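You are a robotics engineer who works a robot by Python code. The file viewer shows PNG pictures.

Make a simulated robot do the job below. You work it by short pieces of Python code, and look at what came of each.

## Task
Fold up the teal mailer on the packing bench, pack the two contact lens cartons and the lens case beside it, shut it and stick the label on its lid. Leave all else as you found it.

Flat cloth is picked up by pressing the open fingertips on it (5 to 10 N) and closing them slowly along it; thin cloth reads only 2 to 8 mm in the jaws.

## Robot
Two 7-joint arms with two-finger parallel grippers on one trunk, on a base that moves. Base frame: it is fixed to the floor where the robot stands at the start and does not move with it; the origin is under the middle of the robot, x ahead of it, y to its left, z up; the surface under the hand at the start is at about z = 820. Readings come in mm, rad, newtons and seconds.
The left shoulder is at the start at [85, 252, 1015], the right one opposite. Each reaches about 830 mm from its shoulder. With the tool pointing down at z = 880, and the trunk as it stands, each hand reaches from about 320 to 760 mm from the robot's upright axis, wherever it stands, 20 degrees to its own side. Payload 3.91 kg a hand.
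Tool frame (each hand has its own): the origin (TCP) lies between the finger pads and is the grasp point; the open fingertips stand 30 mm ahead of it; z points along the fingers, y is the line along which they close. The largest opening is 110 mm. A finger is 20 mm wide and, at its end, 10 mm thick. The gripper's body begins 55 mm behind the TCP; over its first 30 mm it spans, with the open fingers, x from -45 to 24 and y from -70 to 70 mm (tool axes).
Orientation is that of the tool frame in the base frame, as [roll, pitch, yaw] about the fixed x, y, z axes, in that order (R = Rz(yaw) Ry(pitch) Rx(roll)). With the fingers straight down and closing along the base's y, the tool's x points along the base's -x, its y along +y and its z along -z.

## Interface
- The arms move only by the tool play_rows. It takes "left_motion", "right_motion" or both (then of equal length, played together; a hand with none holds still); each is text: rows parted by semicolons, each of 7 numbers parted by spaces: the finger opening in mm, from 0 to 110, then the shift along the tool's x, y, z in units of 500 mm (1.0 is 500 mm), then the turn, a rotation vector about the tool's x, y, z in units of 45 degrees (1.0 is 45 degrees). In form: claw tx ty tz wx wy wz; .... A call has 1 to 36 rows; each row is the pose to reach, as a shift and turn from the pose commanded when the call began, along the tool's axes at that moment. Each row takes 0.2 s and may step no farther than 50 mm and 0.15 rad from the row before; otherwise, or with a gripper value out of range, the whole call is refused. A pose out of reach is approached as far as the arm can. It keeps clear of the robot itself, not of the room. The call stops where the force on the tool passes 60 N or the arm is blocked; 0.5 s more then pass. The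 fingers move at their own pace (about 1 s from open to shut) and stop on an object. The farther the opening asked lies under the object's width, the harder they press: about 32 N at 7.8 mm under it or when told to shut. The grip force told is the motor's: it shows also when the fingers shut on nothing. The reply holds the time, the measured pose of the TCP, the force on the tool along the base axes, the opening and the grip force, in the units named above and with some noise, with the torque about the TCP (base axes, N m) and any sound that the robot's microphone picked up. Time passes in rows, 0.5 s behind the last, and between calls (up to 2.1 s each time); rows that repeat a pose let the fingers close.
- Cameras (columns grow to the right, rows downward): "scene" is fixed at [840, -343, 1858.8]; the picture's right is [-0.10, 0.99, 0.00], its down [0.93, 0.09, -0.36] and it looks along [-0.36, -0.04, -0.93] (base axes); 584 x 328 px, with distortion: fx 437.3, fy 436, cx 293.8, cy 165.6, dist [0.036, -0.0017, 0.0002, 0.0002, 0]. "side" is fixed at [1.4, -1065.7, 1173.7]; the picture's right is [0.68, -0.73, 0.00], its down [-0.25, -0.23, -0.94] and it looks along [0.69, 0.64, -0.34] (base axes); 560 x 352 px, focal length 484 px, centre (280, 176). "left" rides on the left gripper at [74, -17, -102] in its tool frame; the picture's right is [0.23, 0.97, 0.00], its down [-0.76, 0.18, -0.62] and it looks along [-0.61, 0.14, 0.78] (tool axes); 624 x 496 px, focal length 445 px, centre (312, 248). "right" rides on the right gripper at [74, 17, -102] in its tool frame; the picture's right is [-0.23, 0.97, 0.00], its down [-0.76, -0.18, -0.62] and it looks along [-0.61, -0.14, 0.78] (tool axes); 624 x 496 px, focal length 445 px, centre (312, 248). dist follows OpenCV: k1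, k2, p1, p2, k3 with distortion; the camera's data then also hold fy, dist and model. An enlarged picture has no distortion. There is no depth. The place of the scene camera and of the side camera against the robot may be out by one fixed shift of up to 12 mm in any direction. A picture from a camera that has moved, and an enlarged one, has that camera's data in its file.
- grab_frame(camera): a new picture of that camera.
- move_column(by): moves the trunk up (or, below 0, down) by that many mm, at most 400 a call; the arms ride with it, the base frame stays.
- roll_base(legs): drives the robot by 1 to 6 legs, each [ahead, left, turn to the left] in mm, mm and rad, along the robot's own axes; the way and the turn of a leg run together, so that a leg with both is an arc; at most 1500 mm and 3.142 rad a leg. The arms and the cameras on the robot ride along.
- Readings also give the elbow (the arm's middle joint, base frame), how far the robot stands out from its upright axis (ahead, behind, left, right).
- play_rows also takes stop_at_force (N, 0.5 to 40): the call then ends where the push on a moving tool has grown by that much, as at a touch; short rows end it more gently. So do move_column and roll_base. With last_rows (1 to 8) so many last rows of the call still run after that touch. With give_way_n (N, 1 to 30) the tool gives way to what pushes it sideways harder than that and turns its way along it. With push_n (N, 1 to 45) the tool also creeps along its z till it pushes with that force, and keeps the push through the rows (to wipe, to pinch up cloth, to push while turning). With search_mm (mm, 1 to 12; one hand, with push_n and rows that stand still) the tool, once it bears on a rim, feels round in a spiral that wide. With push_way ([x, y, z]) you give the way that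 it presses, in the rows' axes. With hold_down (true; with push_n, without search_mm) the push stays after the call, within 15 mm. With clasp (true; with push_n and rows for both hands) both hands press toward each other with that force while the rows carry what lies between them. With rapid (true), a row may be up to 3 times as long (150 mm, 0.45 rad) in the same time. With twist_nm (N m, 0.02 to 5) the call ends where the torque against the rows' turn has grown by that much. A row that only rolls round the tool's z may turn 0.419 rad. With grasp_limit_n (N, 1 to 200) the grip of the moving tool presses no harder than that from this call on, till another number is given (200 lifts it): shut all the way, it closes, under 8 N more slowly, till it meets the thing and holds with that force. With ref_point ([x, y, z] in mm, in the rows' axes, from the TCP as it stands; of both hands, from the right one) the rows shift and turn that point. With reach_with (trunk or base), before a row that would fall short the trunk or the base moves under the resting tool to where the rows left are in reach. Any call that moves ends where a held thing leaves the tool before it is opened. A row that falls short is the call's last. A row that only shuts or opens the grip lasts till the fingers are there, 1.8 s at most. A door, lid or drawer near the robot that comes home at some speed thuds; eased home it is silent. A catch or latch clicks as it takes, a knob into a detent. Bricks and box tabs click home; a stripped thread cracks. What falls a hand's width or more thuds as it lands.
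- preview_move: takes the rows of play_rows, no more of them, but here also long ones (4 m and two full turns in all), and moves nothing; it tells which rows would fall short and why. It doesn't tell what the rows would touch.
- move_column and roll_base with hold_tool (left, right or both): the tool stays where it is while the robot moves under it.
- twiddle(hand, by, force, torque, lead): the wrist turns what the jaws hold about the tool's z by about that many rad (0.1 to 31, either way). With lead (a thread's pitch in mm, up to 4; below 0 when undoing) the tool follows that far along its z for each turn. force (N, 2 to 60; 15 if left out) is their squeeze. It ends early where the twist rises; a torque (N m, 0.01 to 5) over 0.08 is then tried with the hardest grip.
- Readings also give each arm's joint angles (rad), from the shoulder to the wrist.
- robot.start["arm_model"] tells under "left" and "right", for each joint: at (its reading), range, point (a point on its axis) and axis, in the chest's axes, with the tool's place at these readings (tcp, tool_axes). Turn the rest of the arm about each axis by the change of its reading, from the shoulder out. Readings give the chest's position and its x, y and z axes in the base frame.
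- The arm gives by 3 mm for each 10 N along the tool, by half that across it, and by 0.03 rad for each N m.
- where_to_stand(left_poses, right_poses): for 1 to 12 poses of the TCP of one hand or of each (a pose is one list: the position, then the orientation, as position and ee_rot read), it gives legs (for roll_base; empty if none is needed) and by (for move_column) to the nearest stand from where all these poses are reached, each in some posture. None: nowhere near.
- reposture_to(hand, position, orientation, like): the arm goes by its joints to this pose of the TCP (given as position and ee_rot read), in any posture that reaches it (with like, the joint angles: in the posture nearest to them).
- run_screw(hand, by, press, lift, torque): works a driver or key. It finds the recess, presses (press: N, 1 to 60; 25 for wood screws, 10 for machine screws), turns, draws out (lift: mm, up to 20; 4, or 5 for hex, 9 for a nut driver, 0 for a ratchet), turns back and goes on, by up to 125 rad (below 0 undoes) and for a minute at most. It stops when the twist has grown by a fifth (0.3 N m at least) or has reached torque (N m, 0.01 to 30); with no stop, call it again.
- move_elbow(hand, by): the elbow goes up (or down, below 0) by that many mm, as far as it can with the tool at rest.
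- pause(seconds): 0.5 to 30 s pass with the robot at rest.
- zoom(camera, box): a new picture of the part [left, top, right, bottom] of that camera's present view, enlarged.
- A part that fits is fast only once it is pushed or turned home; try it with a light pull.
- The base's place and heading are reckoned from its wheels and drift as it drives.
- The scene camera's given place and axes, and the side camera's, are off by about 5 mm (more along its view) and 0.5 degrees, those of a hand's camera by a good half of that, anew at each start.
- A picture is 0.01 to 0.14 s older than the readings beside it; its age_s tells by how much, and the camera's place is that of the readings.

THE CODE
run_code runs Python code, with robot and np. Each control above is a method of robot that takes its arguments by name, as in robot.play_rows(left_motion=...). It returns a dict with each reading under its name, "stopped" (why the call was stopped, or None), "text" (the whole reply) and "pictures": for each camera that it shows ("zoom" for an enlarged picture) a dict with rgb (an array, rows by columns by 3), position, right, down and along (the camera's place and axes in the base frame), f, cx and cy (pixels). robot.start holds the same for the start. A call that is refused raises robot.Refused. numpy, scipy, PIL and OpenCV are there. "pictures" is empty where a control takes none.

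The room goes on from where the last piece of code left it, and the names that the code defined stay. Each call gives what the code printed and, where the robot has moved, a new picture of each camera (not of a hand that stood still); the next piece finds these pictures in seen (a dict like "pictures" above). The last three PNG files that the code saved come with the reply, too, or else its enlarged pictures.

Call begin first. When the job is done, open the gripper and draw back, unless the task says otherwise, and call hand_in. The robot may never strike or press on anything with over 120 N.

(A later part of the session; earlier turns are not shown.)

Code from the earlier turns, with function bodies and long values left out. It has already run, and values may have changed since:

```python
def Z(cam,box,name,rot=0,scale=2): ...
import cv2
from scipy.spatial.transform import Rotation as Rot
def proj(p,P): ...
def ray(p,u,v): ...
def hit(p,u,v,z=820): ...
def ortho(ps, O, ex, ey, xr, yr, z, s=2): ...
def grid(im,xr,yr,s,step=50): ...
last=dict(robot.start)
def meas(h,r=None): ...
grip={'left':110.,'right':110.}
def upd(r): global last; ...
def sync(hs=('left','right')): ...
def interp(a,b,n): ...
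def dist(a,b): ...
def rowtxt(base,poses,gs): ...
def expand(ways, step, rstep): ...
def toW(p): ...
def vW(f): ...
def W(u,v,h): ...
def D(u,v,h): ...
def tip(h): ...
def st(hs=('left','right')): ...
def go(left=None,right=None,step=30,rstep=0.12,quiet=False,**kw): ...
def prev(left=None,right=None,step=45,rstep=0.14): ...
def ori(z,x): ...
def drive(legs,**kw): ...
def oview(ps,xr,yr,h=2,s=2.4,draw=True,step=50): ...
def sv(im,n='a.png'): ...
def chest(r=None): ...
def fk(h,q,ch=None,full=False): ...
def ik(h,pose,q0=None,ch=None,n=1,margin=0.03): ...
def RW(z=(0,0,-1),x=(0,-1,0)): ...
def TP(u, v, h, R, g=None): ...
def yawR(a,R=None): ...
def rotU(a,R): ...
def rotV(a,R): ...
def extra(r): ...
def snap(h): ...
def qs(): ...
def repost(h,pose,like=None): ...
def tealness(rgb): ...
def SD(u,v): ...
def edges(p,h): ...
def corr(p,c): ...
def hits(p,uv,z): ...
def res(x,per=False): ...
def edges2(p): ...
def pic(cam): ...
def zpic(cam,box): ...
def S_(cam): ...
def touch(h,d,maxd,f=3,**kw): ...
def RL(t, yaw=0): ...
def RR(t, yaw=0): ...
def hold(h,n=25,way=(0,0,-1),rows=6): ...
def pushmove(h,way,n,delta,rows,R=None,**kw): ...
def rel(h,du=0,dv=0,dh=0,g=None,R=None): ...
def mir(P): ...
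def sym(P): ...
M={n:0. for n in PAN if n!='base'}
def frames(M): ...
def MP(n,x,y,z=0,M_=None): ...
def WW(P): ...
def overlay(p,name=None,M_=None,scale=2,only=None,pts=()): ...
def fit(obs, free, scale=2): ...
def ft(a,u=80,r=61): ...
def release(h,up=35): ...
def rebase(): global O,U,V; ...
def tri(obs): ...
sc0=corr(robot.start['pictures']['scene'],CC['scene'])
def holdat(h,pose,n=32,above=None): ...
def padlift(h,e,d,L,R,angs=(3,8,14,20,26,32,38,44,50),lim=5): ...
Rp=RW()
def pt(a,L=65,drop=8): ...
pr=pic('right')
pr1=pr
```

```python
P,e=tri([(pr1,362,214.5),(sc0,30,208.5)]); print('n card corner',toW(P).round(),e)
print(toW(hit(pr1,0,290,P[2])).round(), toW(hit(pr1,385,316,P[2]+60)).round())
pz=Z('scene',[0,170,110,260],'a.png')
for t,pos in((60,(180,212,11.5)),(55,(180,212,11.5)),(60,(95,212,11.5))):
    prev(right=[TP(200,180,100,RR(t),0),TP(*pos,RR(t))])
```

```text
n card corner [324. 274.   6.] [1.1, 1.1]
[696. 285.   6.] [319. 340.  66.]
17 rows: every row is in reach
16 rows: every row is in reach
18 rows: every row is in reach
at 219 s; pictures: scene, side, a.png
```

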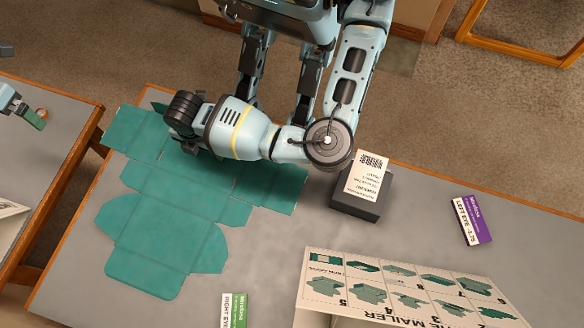

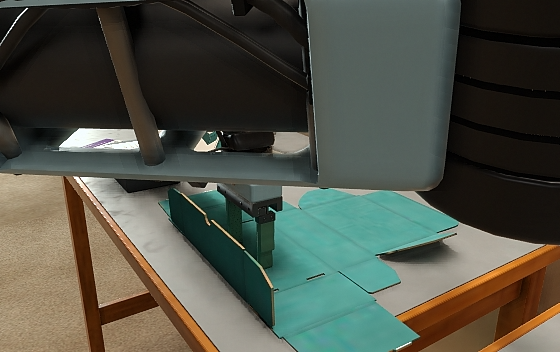

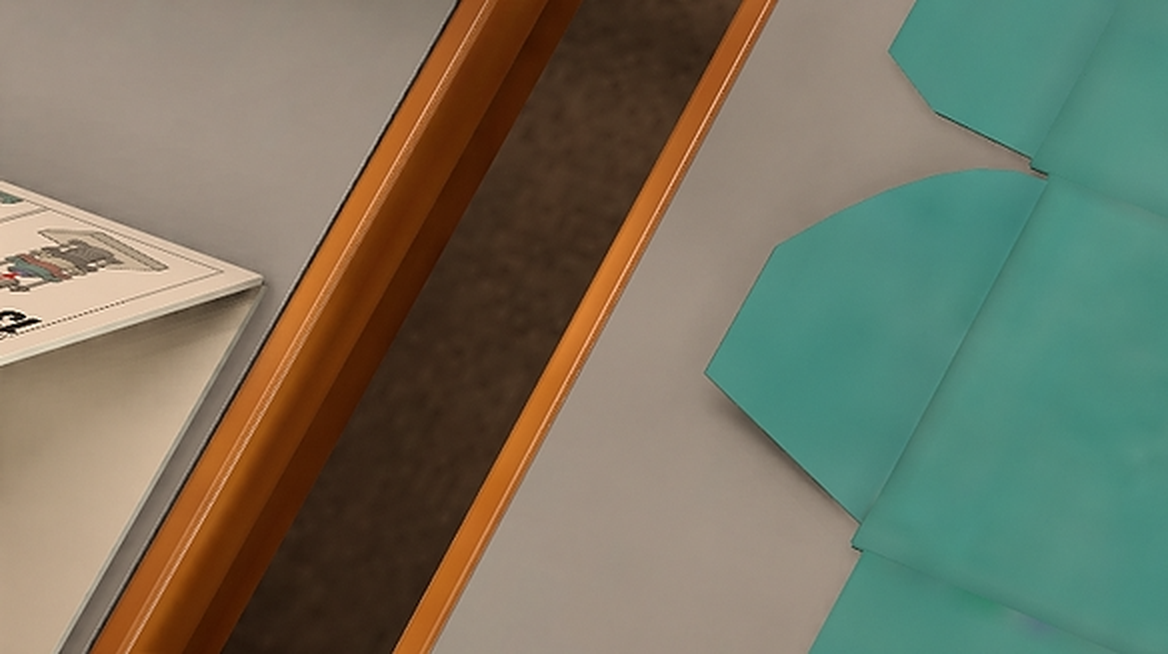

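```python
go(right=[TP(200,170,110,RR(60),0),TP(180,212,50,RR(60))])
go(right=[TP(178,212,13,RR(60))],step=10)
r=go(right=[TP(140,212,13,RR(60))],step=8)
r=go(right=[TP(98,212,16,RR(60))],step=8)
st()
overlay(zpic('side',[280,150,490,290]),'a.png',only=['base','B','lid','dr'])
```

```text
r tip [181.2 213.4  47.9] F [ 0.3 -0.2  0. ] open 0.0 gf 24.4 err 2.8 0.006
r tip [180.4 212.2  11.9] F [-0.8 -0.1 -0.7] open 0.0 gf 24.7 err 2.7 0.005
r tip [142.7 212.   11.4] F [ 0.7 -0.1 -0.2] open 0.0 gf 24.0 err 3.1 0.009
r tip [102.3 213.4  14.8] F [ 4.3 -0.5 -1.5] open 0.0 gf 24.3 err 4.7 0.008
l tip [ 0.6 -9.9  3.6] F [-5.9 -2.8 31.9] open 80.2 gf 0.0 err 0.1 0.002
r tip [102.3 213.4  14.8] F [ 4.3 -0.5 -1.5] open 0.0 gf 24.3 err 4.7 0.008
at 228 s; pictures: scene, right, side, a.png
```

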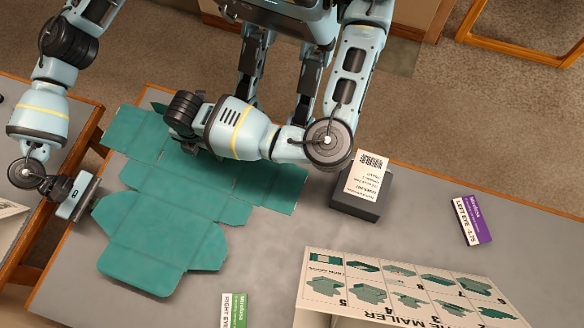

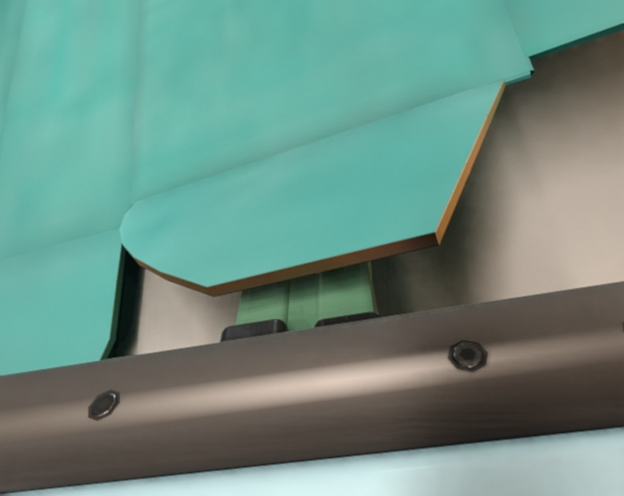

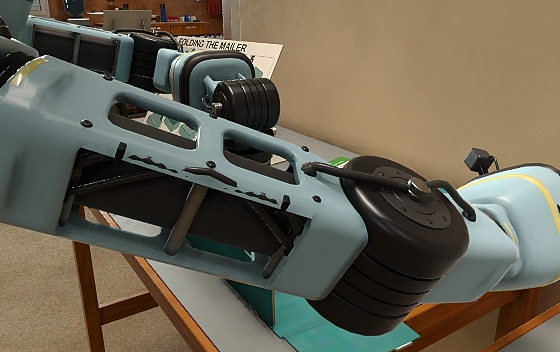

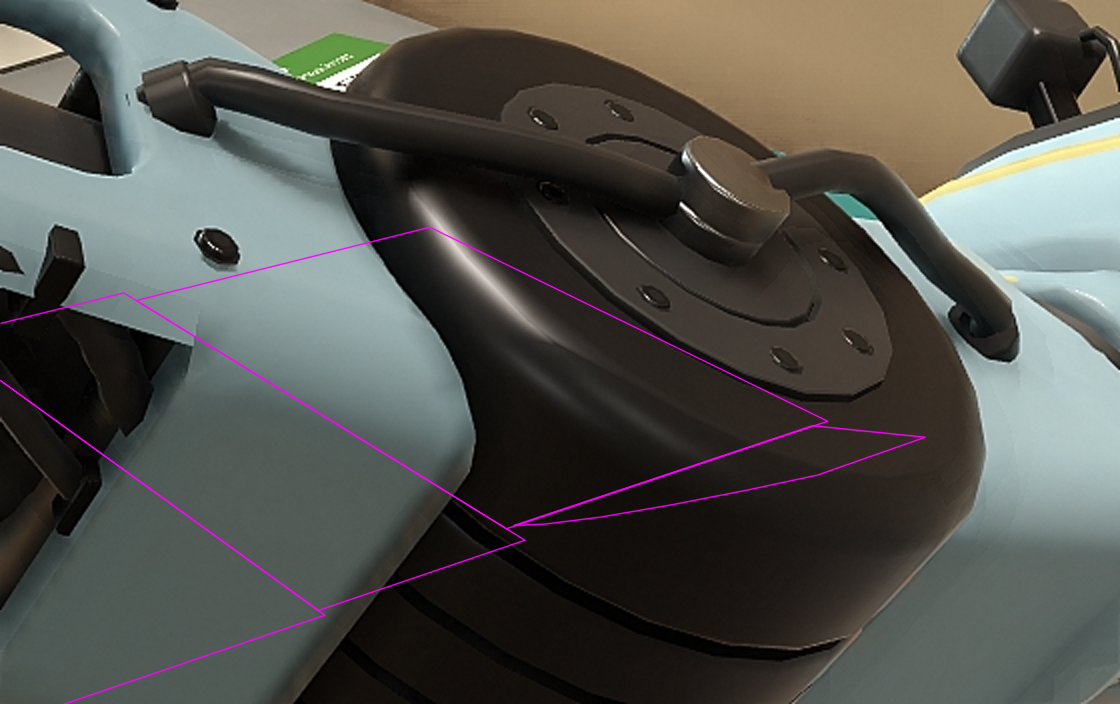

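```python
def bk(a,r=143,u=97,R=None):
    a=np.radians(a); return TP(u,70+r*np.cos(a),2+r*np.sin(a),RR(60) if R is None else R)
for seg in([10,16,22,28],[35,42,49],[56,62,68]):
    r=go(right=[bk(a) for a in seg],step=15)
    if r['stopped'] or np.linalg.norm(last['right_force'])>10: break
st()
m=dict(M,B=65,lid=18)
overlay(pic('right'),'a.png',m); overlay(zpic('scene',[70,70,330,300]),'b.png',m)
```

```text
r tip [ 98.4 196.9  65.6] F [ 0.7 -0.7 -3.6] open 0.0 gf 24.2 err 3.8 0.010
r tip [ 98.5 164.8 106.9] F [ 0.1  0.4 -1.6] open 0.0 gf 23.8 err 3.4 0.006
r tip [ 98.2 123.6 132.5] F [-0.9  0.8 -2.6] open 0.0 gf 24.5 err 2.3 0.006
l tip [ 0.7 -9.8  3.6] F [-4.8 -2.7 32.6] open 80.2 gf 0.0 err 0.2 0.002
r tip [ 98.2 123.6 132.5] F [-0.9  0.8 -2.6] open 0.0 gf 24.5 err 2.3 0.006
at 232 s; pictures: scene, right, side, a.png, b.png
```

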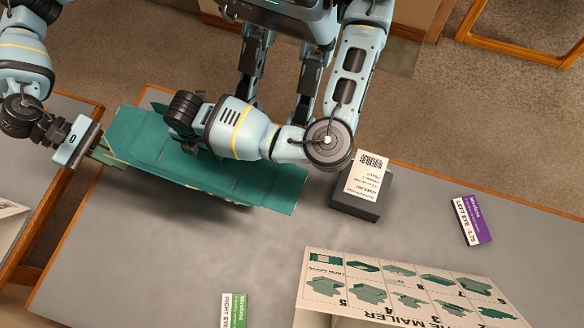

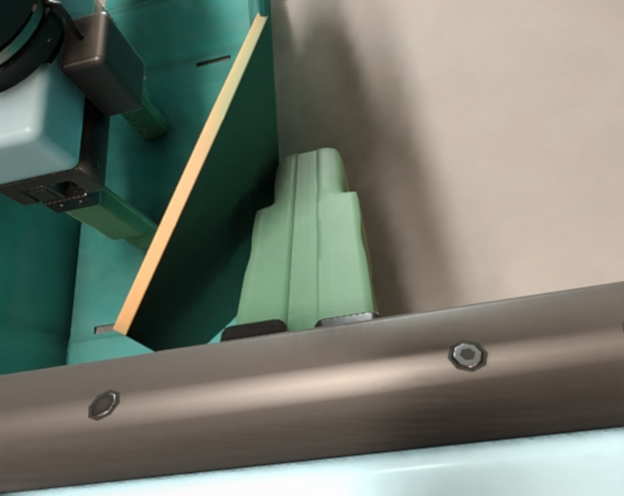

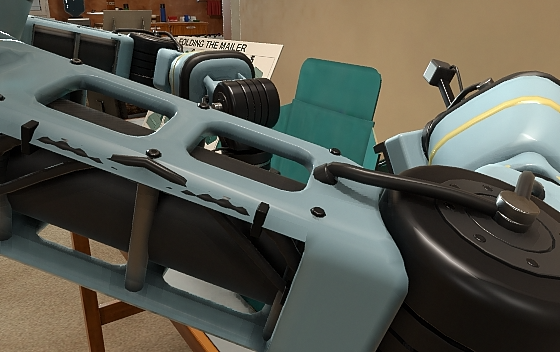

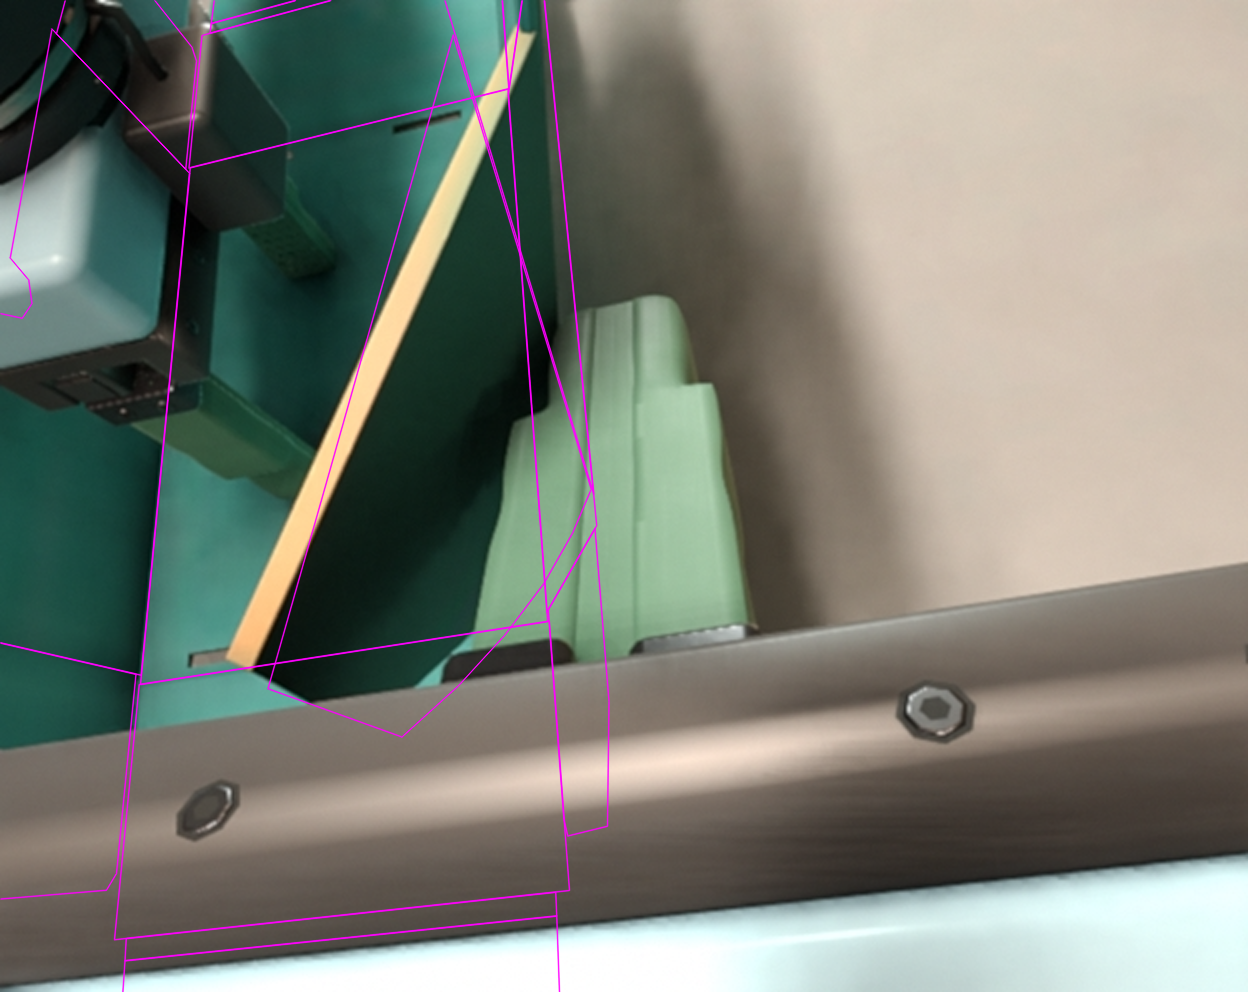

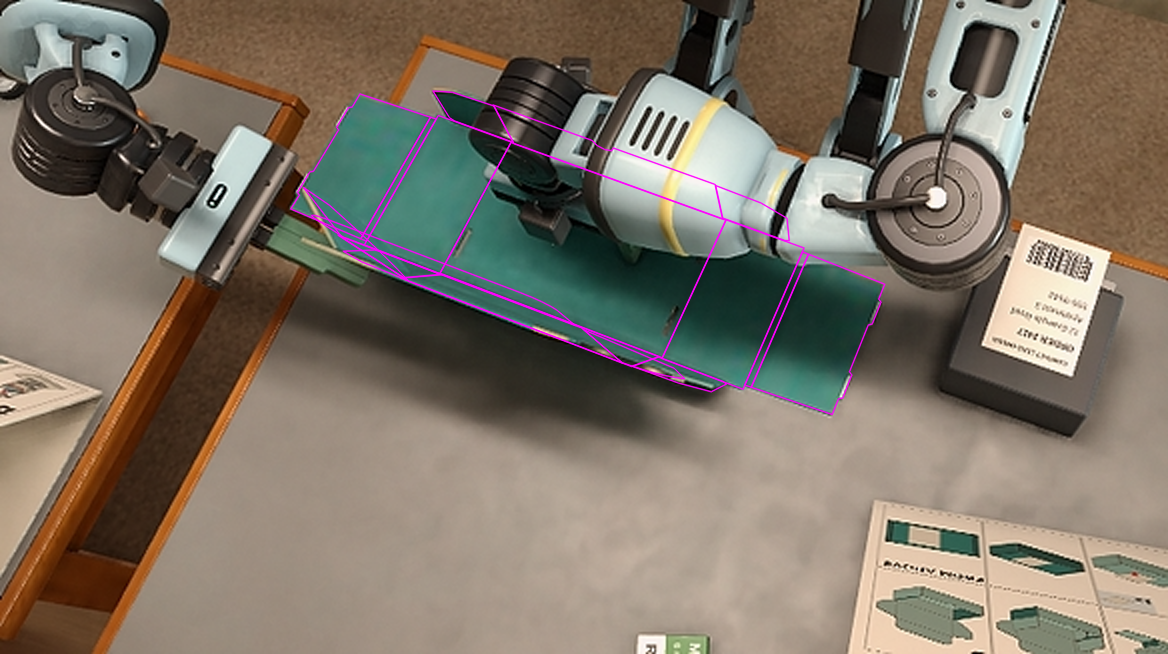

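```python
r=go(right=[bk(a) for a in (73,78)],step=10)
r=go(right=[bk(a) for a in (68,58,48,40,34,30)],step=20)
release('left',50)
go(left=[TP(0,-10,120,RW()),TP(-215,-10,120,RL(30),100)])
m=dict(M,B=42,lid=-4)
overlay(pic('right'),'a.png',m); overlay(zpic('scene',[70,70,330,300]),'b.png',m); overlay(pic('left'),'c.png',m)
```

```text
r tip [100.2  99.8 139.6] F [ 0.1  1.2 -1. ] open 0.0 gf 23.9 err 3.8 0.005
r tip [ 99.4 194.4  70.9] F [ 0.2 -0.8  0.2] open 0.0 gf 24.1 err 3.6 0.008
l tip [ 0.7 -9.4 38.2] F [-0.4  0.5 -0.3] open 80.5 gf 0.1 err 0.0 0.000
l tip [-215.7   -8.4  119.6] F [0.  0.3 0.7] open 100.4 gf 0.0 err 1.8 0.003
at 241 s; pictures: scene, right, left, side, a.png, b.png, c.png
```

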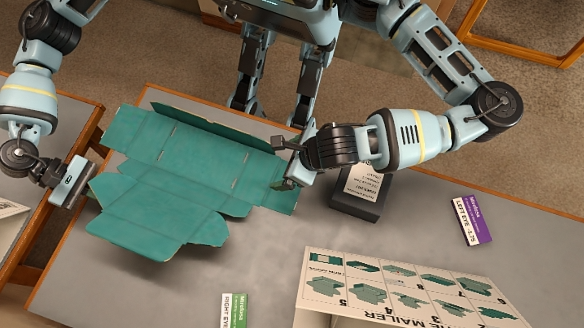

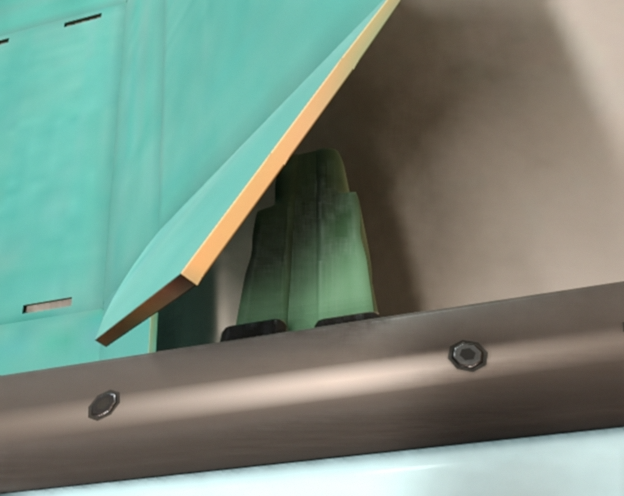

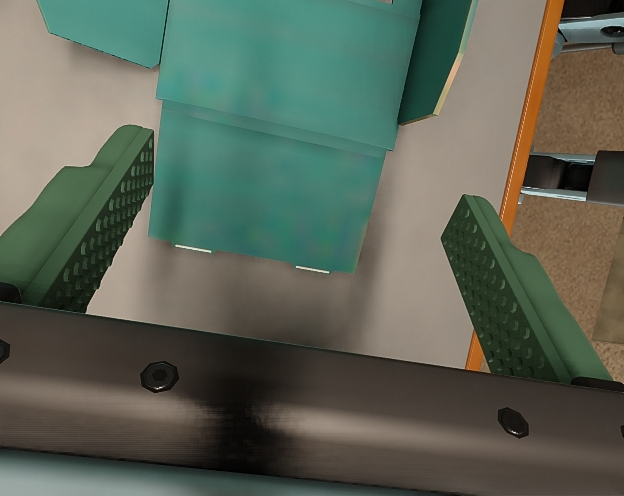

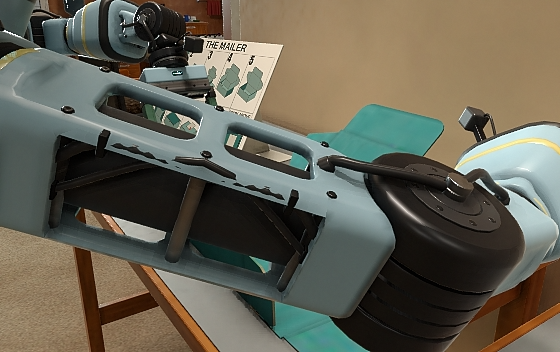

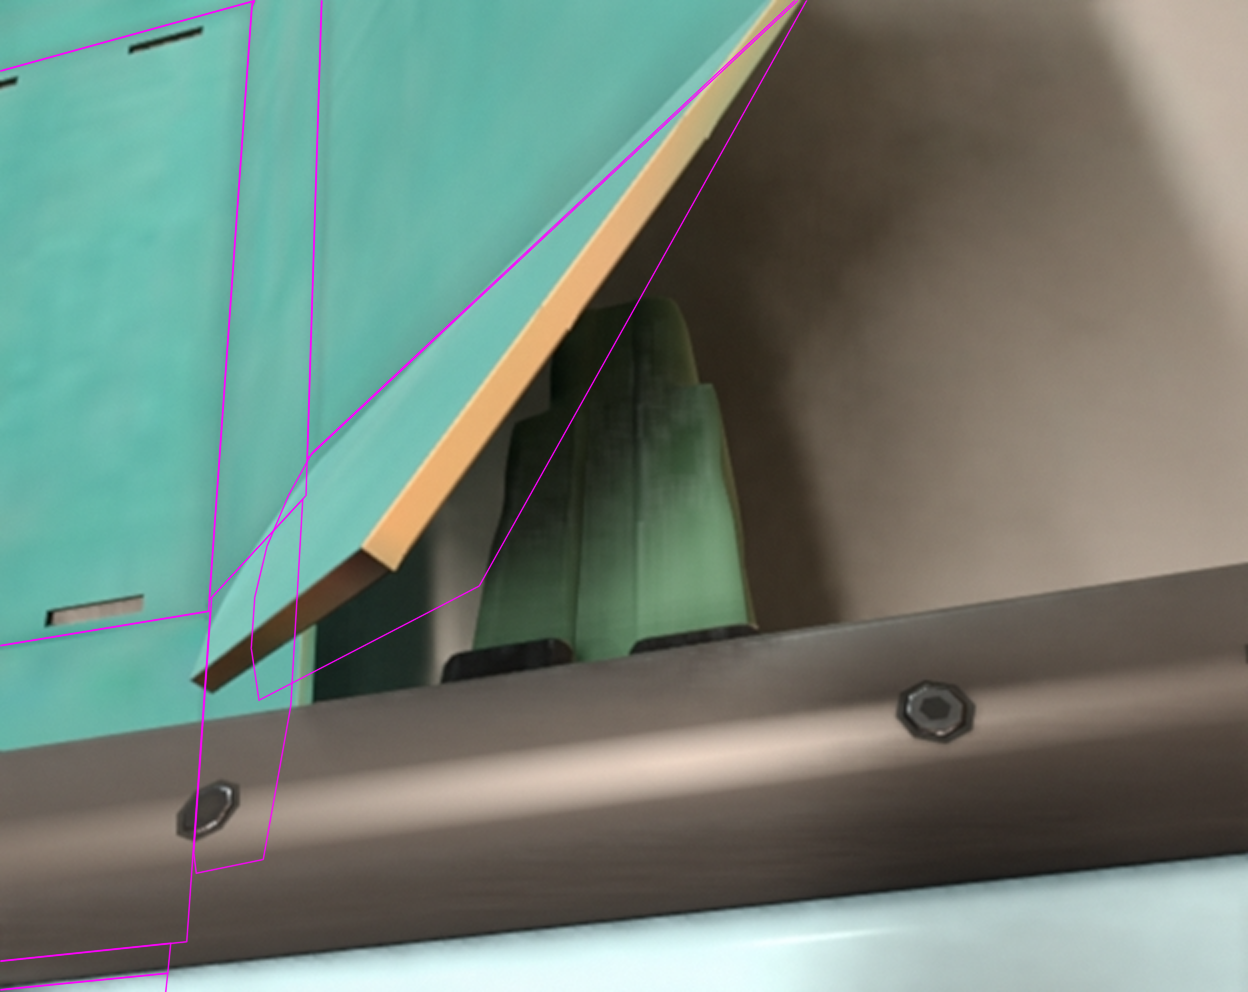

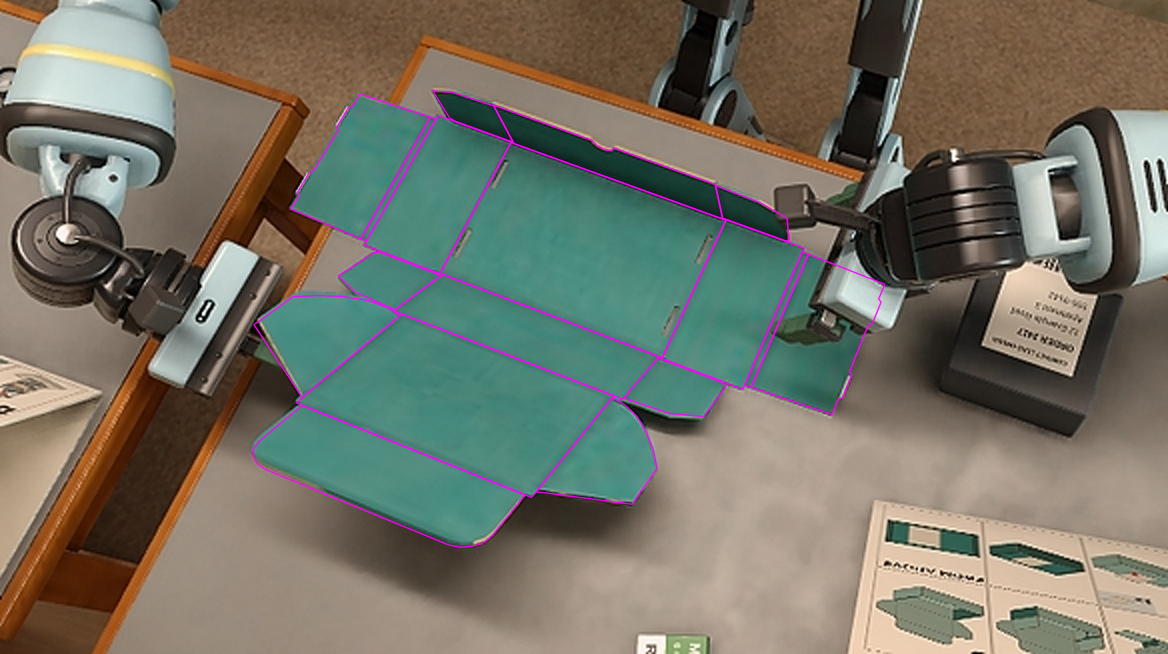

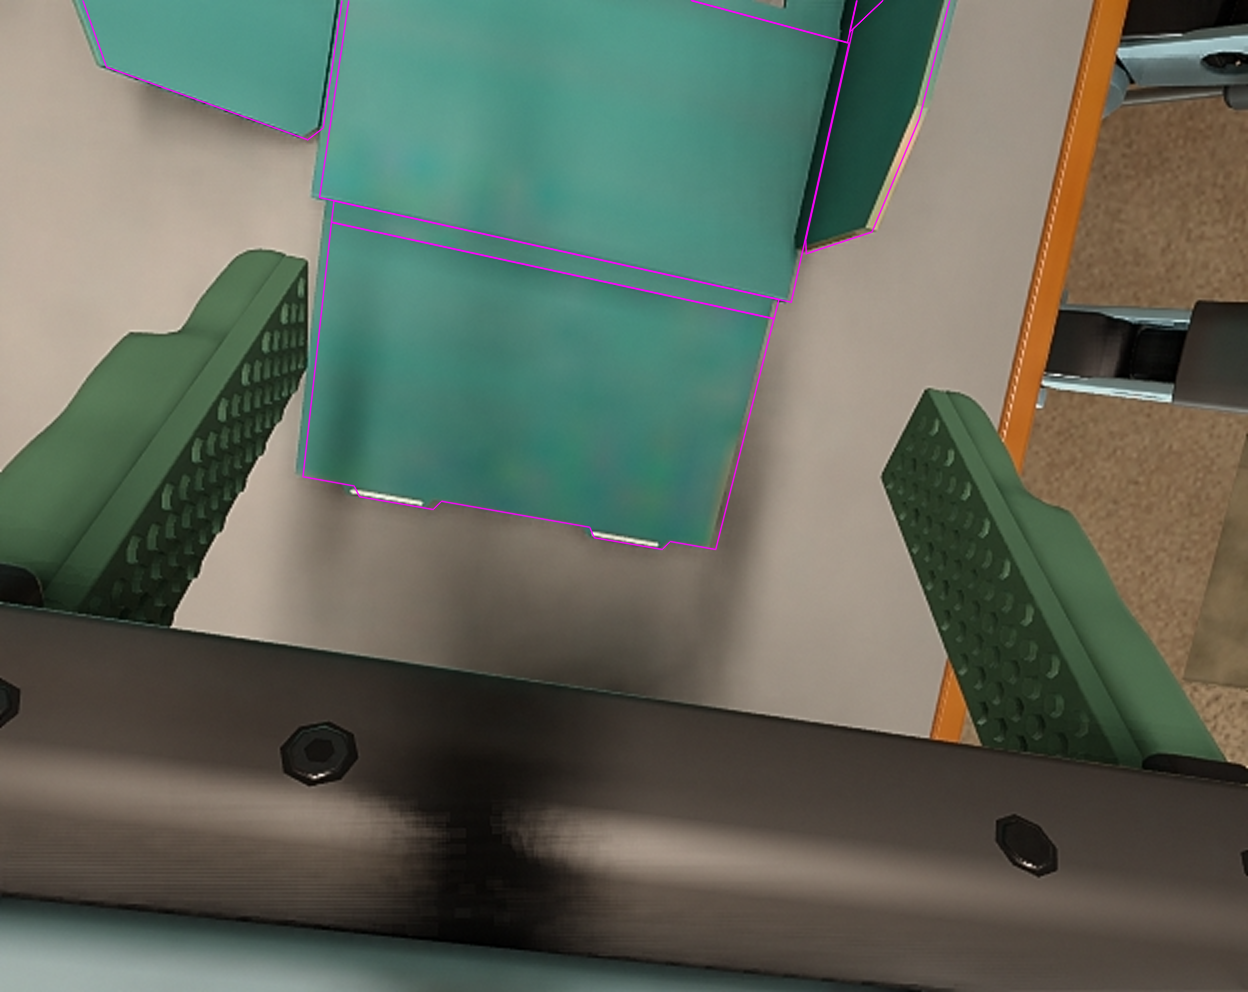

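```python
holdat('left',TP(-192,0,7,RL(30),90),34)
def bw(a,r,u=100,extra=0):
    a=np.radians(a); n=np.array([np.sin(a),-np.cos(a)]); s=10*abs(n[0])+8.66*abs(n[1])+2+extra
    return TP(u,70+r*np.cos(a)+n[0]*s,2+r*np.sin(a)+n[1]*s,RR(60))
for seg in([(42,143),(52,143),(62,140)],[(72,135),(82,125),(92,110)],[(98,95),(102,80),(106,66)],[(112,64),(118,64),(124,64)],[(130,64),(136,64)]):
    r=go(right=[bw(*a) for a in seg],step=12)
    if r['stopped'] or np.linalg.norm(last['right_force'])>10: break
st()
m=dict(M,B=136,lid=3)
overlay(pic('right'),'a.png',m); overlay(zpic('scene',[70,70,330,300]),'b.png',m); overlay(pic('left'),'c.png',m)
```

```text
>> ["stopped in row 5 (left hand): the force on the tool changed by as much as was asked; the commanded pose now lies on the row's line, as far along as the tool got"]
STOPPED stopped in row 5 (left hand): the force on the tool changed by as much as was asked; the commanded pose now lies on the row's line, as far along as the tool got
l tip [-193.5   -0.4    6.8] F [-4.  -5.5 33.1] open 90.1 gf 0.1 err 0.0 0.000
r tip [103.5 148.1 117.9] F [0.7 0.2 0. ] open 0.0 gf 24.0 err 3.5 0.008
r tip [103.2  78.2 110.8] F [0.6 1.7 2.2] open 0.0 gf 24.4 err 3.6 0.004
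r tip [104.6  64.4  78.3] F [ 2.7 -1.  20. ] open 0.0 gf 24.2 err 9.8 0.021
l tip [-193.3   -0.3    6.8] F [-3.7 -2.4 34.2] open 90.1 gf 0.0 err 0.1 0.003
r tip [104.6  64.4  78.3] F [ 2.7 -1.  20. ] open 0.0 gf 24.2 err 9.8 0.021
at 252 s; pictures: scene, right, left, side, a.png, b.png, c.png
```

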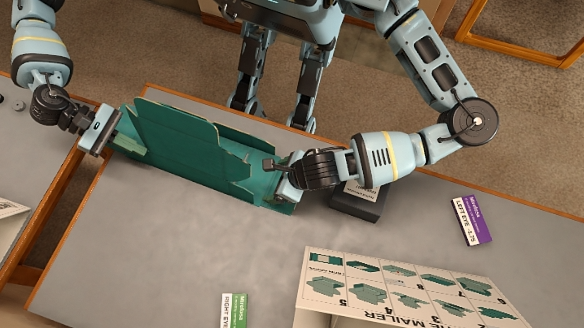

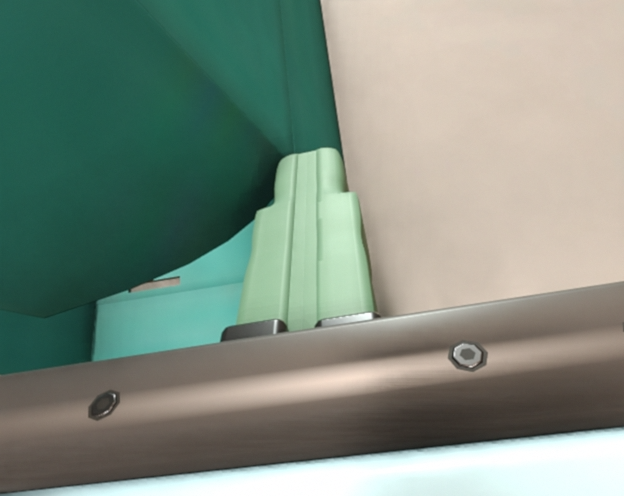

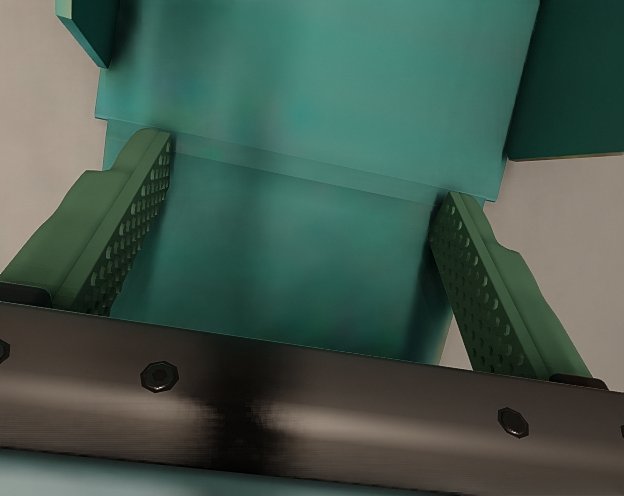

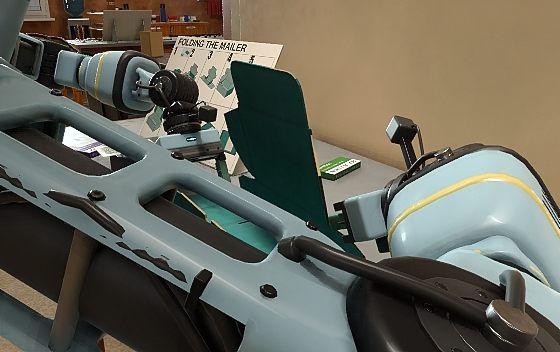

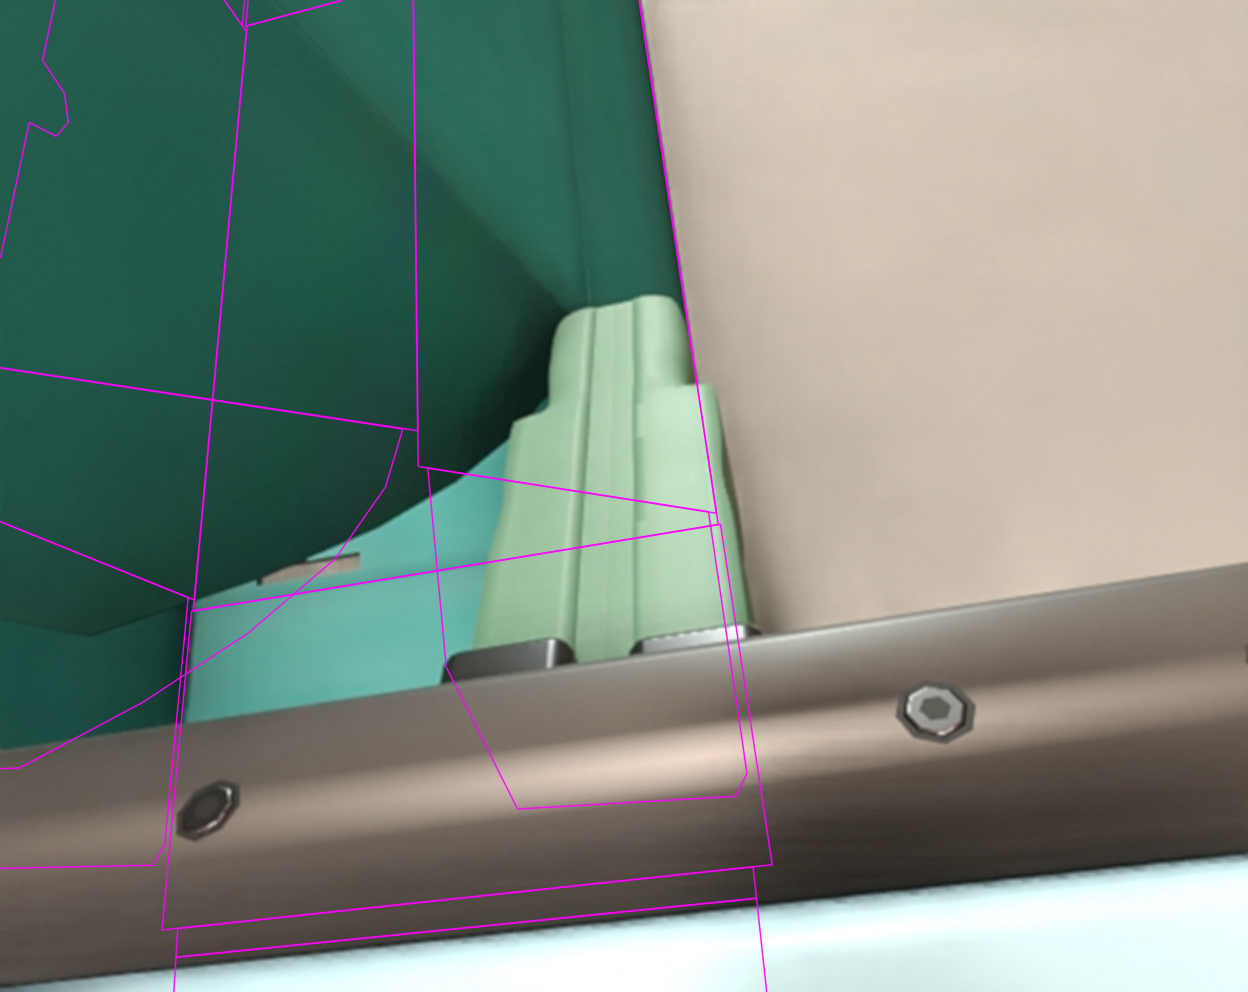

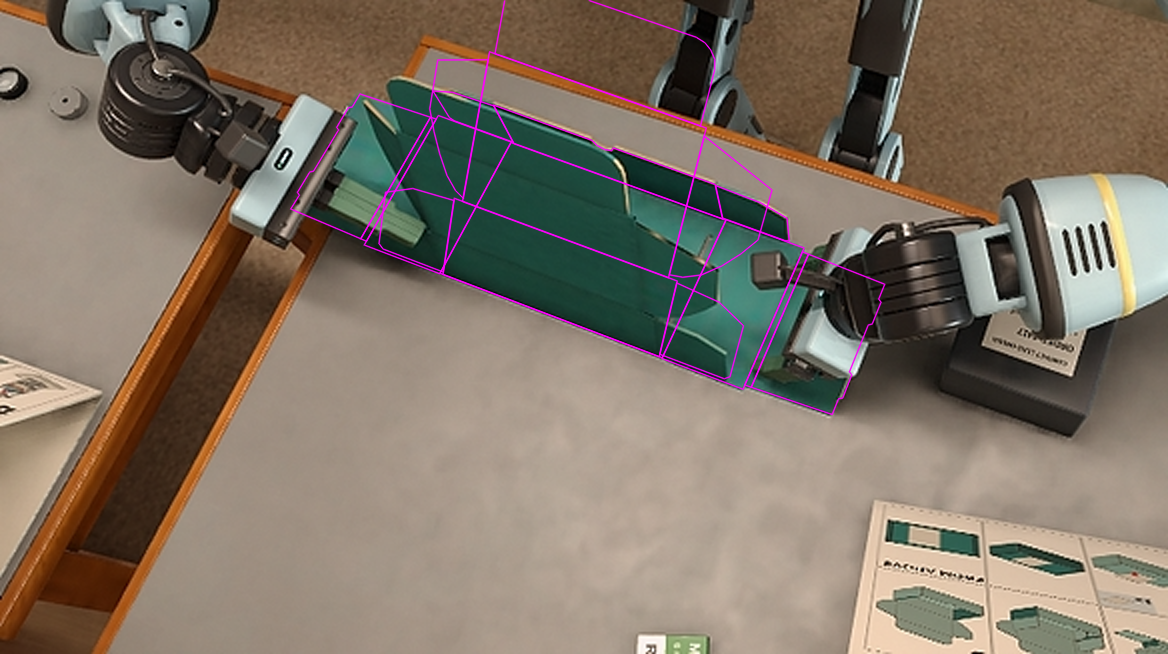

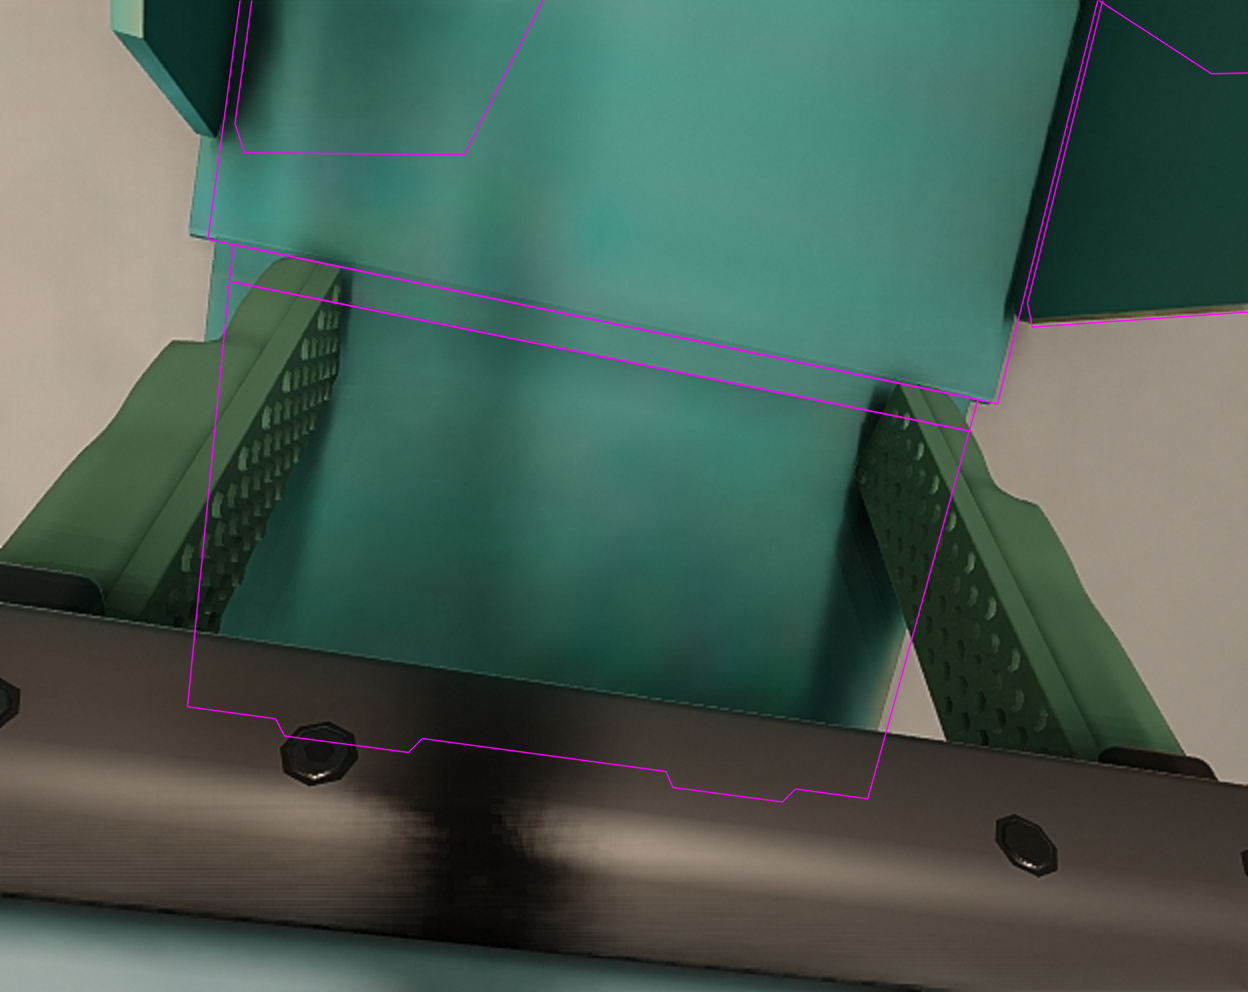

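```python
go(right=[bw(102,88),bw(92,100),bw(75,110),bw(55,120)],step=12)
Rb=yawR(22,RR(58)); print(vW(Rb[:,2]).round(2))
go(right=[TP(110,165,85,Rb),TP(95,125,56,Rb)],step=15)
m=dict(M,B=66,lid=0)
overlay(pic('right'),'a.png',m); overlay(zpic('scene',[70,70,330,300]),'b.png',m)
```

```text
r tip [102.  150.8  89.3] F [ 0.2  0.4 -0.8] open 0.0 gf 24.1 err 3.0 0.007
[-0.79 -0.32 -0.53]
r tip [ 97.7 126.4  53.7] F [ 0.6 -0.3 -0.3] open 0.0 gf 24.1 err 3.7 0.005
at 257 s; pictures: scene, right, side, a.png, b.png
```

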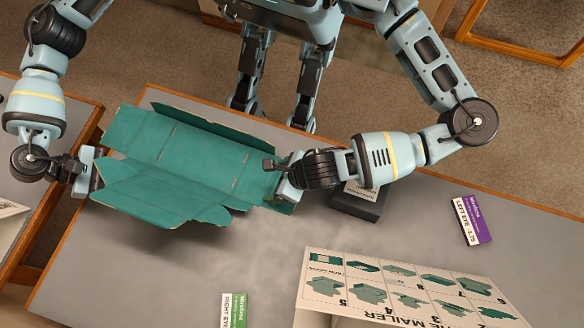

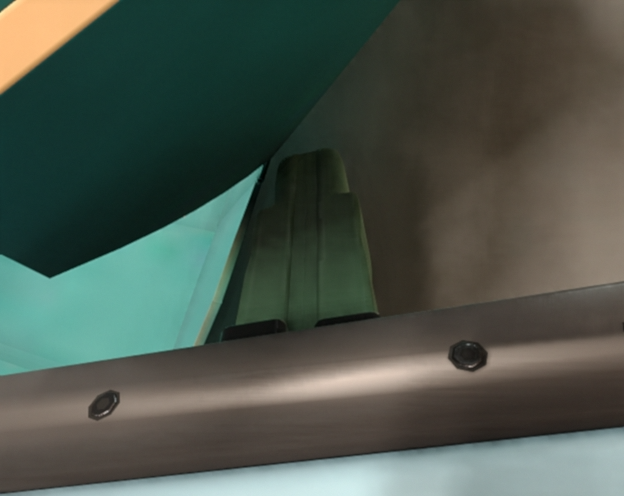

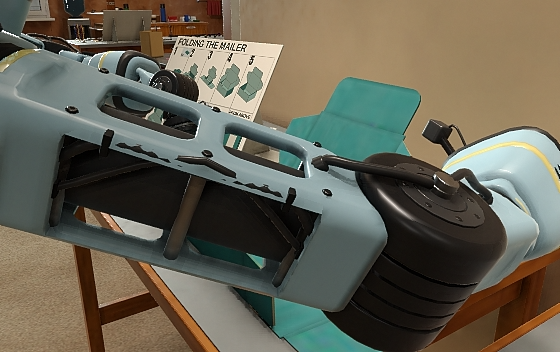

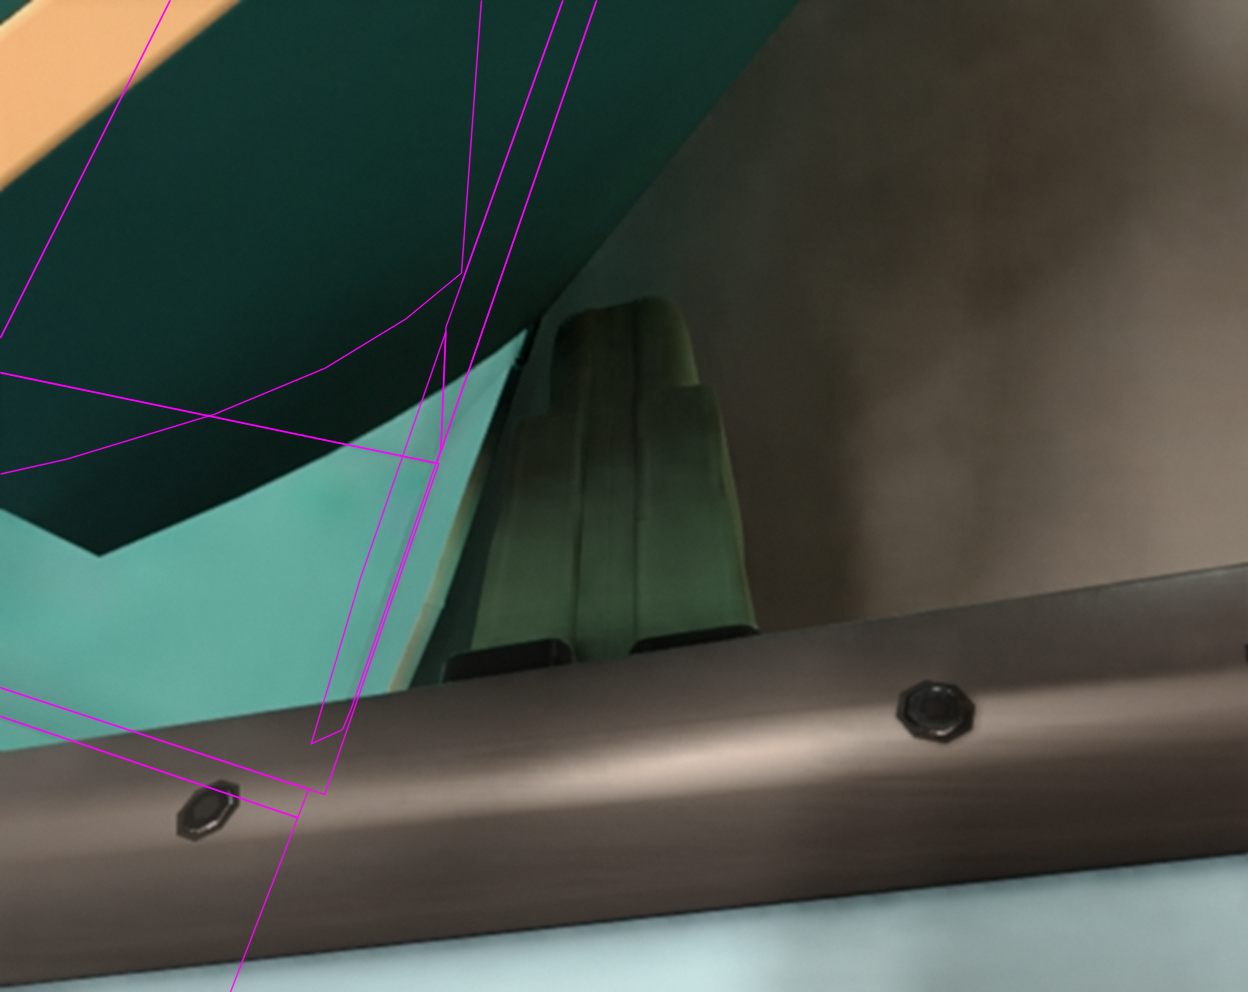

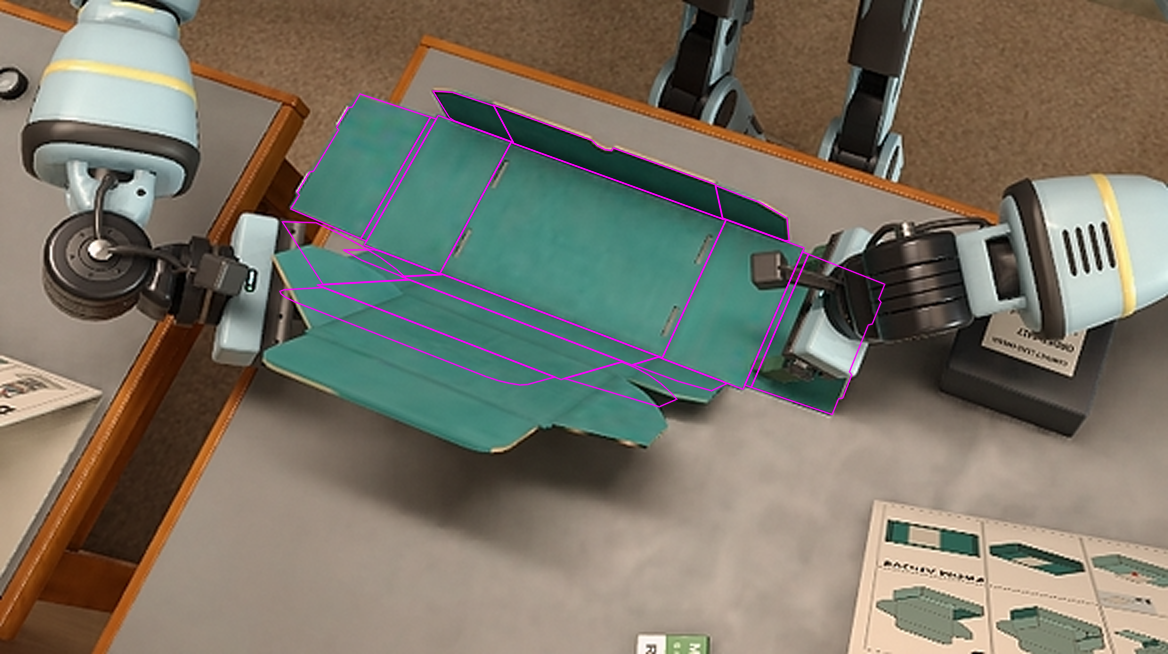

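```python
def onface(P,n,R,hx=10,hy=10,th=2):
    # tip pose so that the tip block's nearest corner touches point P (W coords), face normal n
    n=np.array(n,float); x=vW(R[:,0]); y=vW(R[:,1])
    c=np.array(P,float)+n*th+hx*np.tanh(6*(x@n))*x*0+n*(hx*abs(x@n)+hy*abs(y@n))
    return TP(*c,R)
def bw2(a,r=60,u=85):
    a=np.radians(a); return onface((u,70+r*np.cos(a),2.3+r*np.sin(a)),(0,np.sin(a),-np.cos(a)),Rb)
for seg in([58,68,78],[86,94,102],[110,117,124],[130,136]):
    r=go(right=[bw2(a) for a in seg],step=10)
    if r['stopped'] or np.linalg.norm(last['right_force'])>10: break
st()
m=dict(M,B=135,lid=3)
overlay(pic('right'),'a.png',m); overlay(zpic('scene',[70,40,330,270]),'b.png',m)
```

```text
r tip [87.6 96.7 56.1] F [-0.8  1.4 -0.1] open 0.0 gf 24.9 err 3.1 0.004
r tip [87.9 70.6 60.8] F [-0.6  3.  -0.7] open 0.0 gf 24.3 err 4.3 0.003
r tip [88.4 47.6 57.2] F [ 0.   5.1 -1.6] open 0.0 gf 23.9 err 3.9 0.008
r tip [89.4 38.2 52.4] F [ 3.1  6.9 -0.1] open 0.0 gf 24.0 err 4.9 0.009
l tip [-190.1    0.6    7.5] F [-0.3 -3.4 33.5] open 90.2 gf 0.6 err 3.6 0.027
r tip [89.4 38.2 52.4] F [ 3.1  6.9 -0.1] open 0.0 gf 24.0 err 4.9 0.009
at 261 s; pictures: scene, right, side, a.png, b.png
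```

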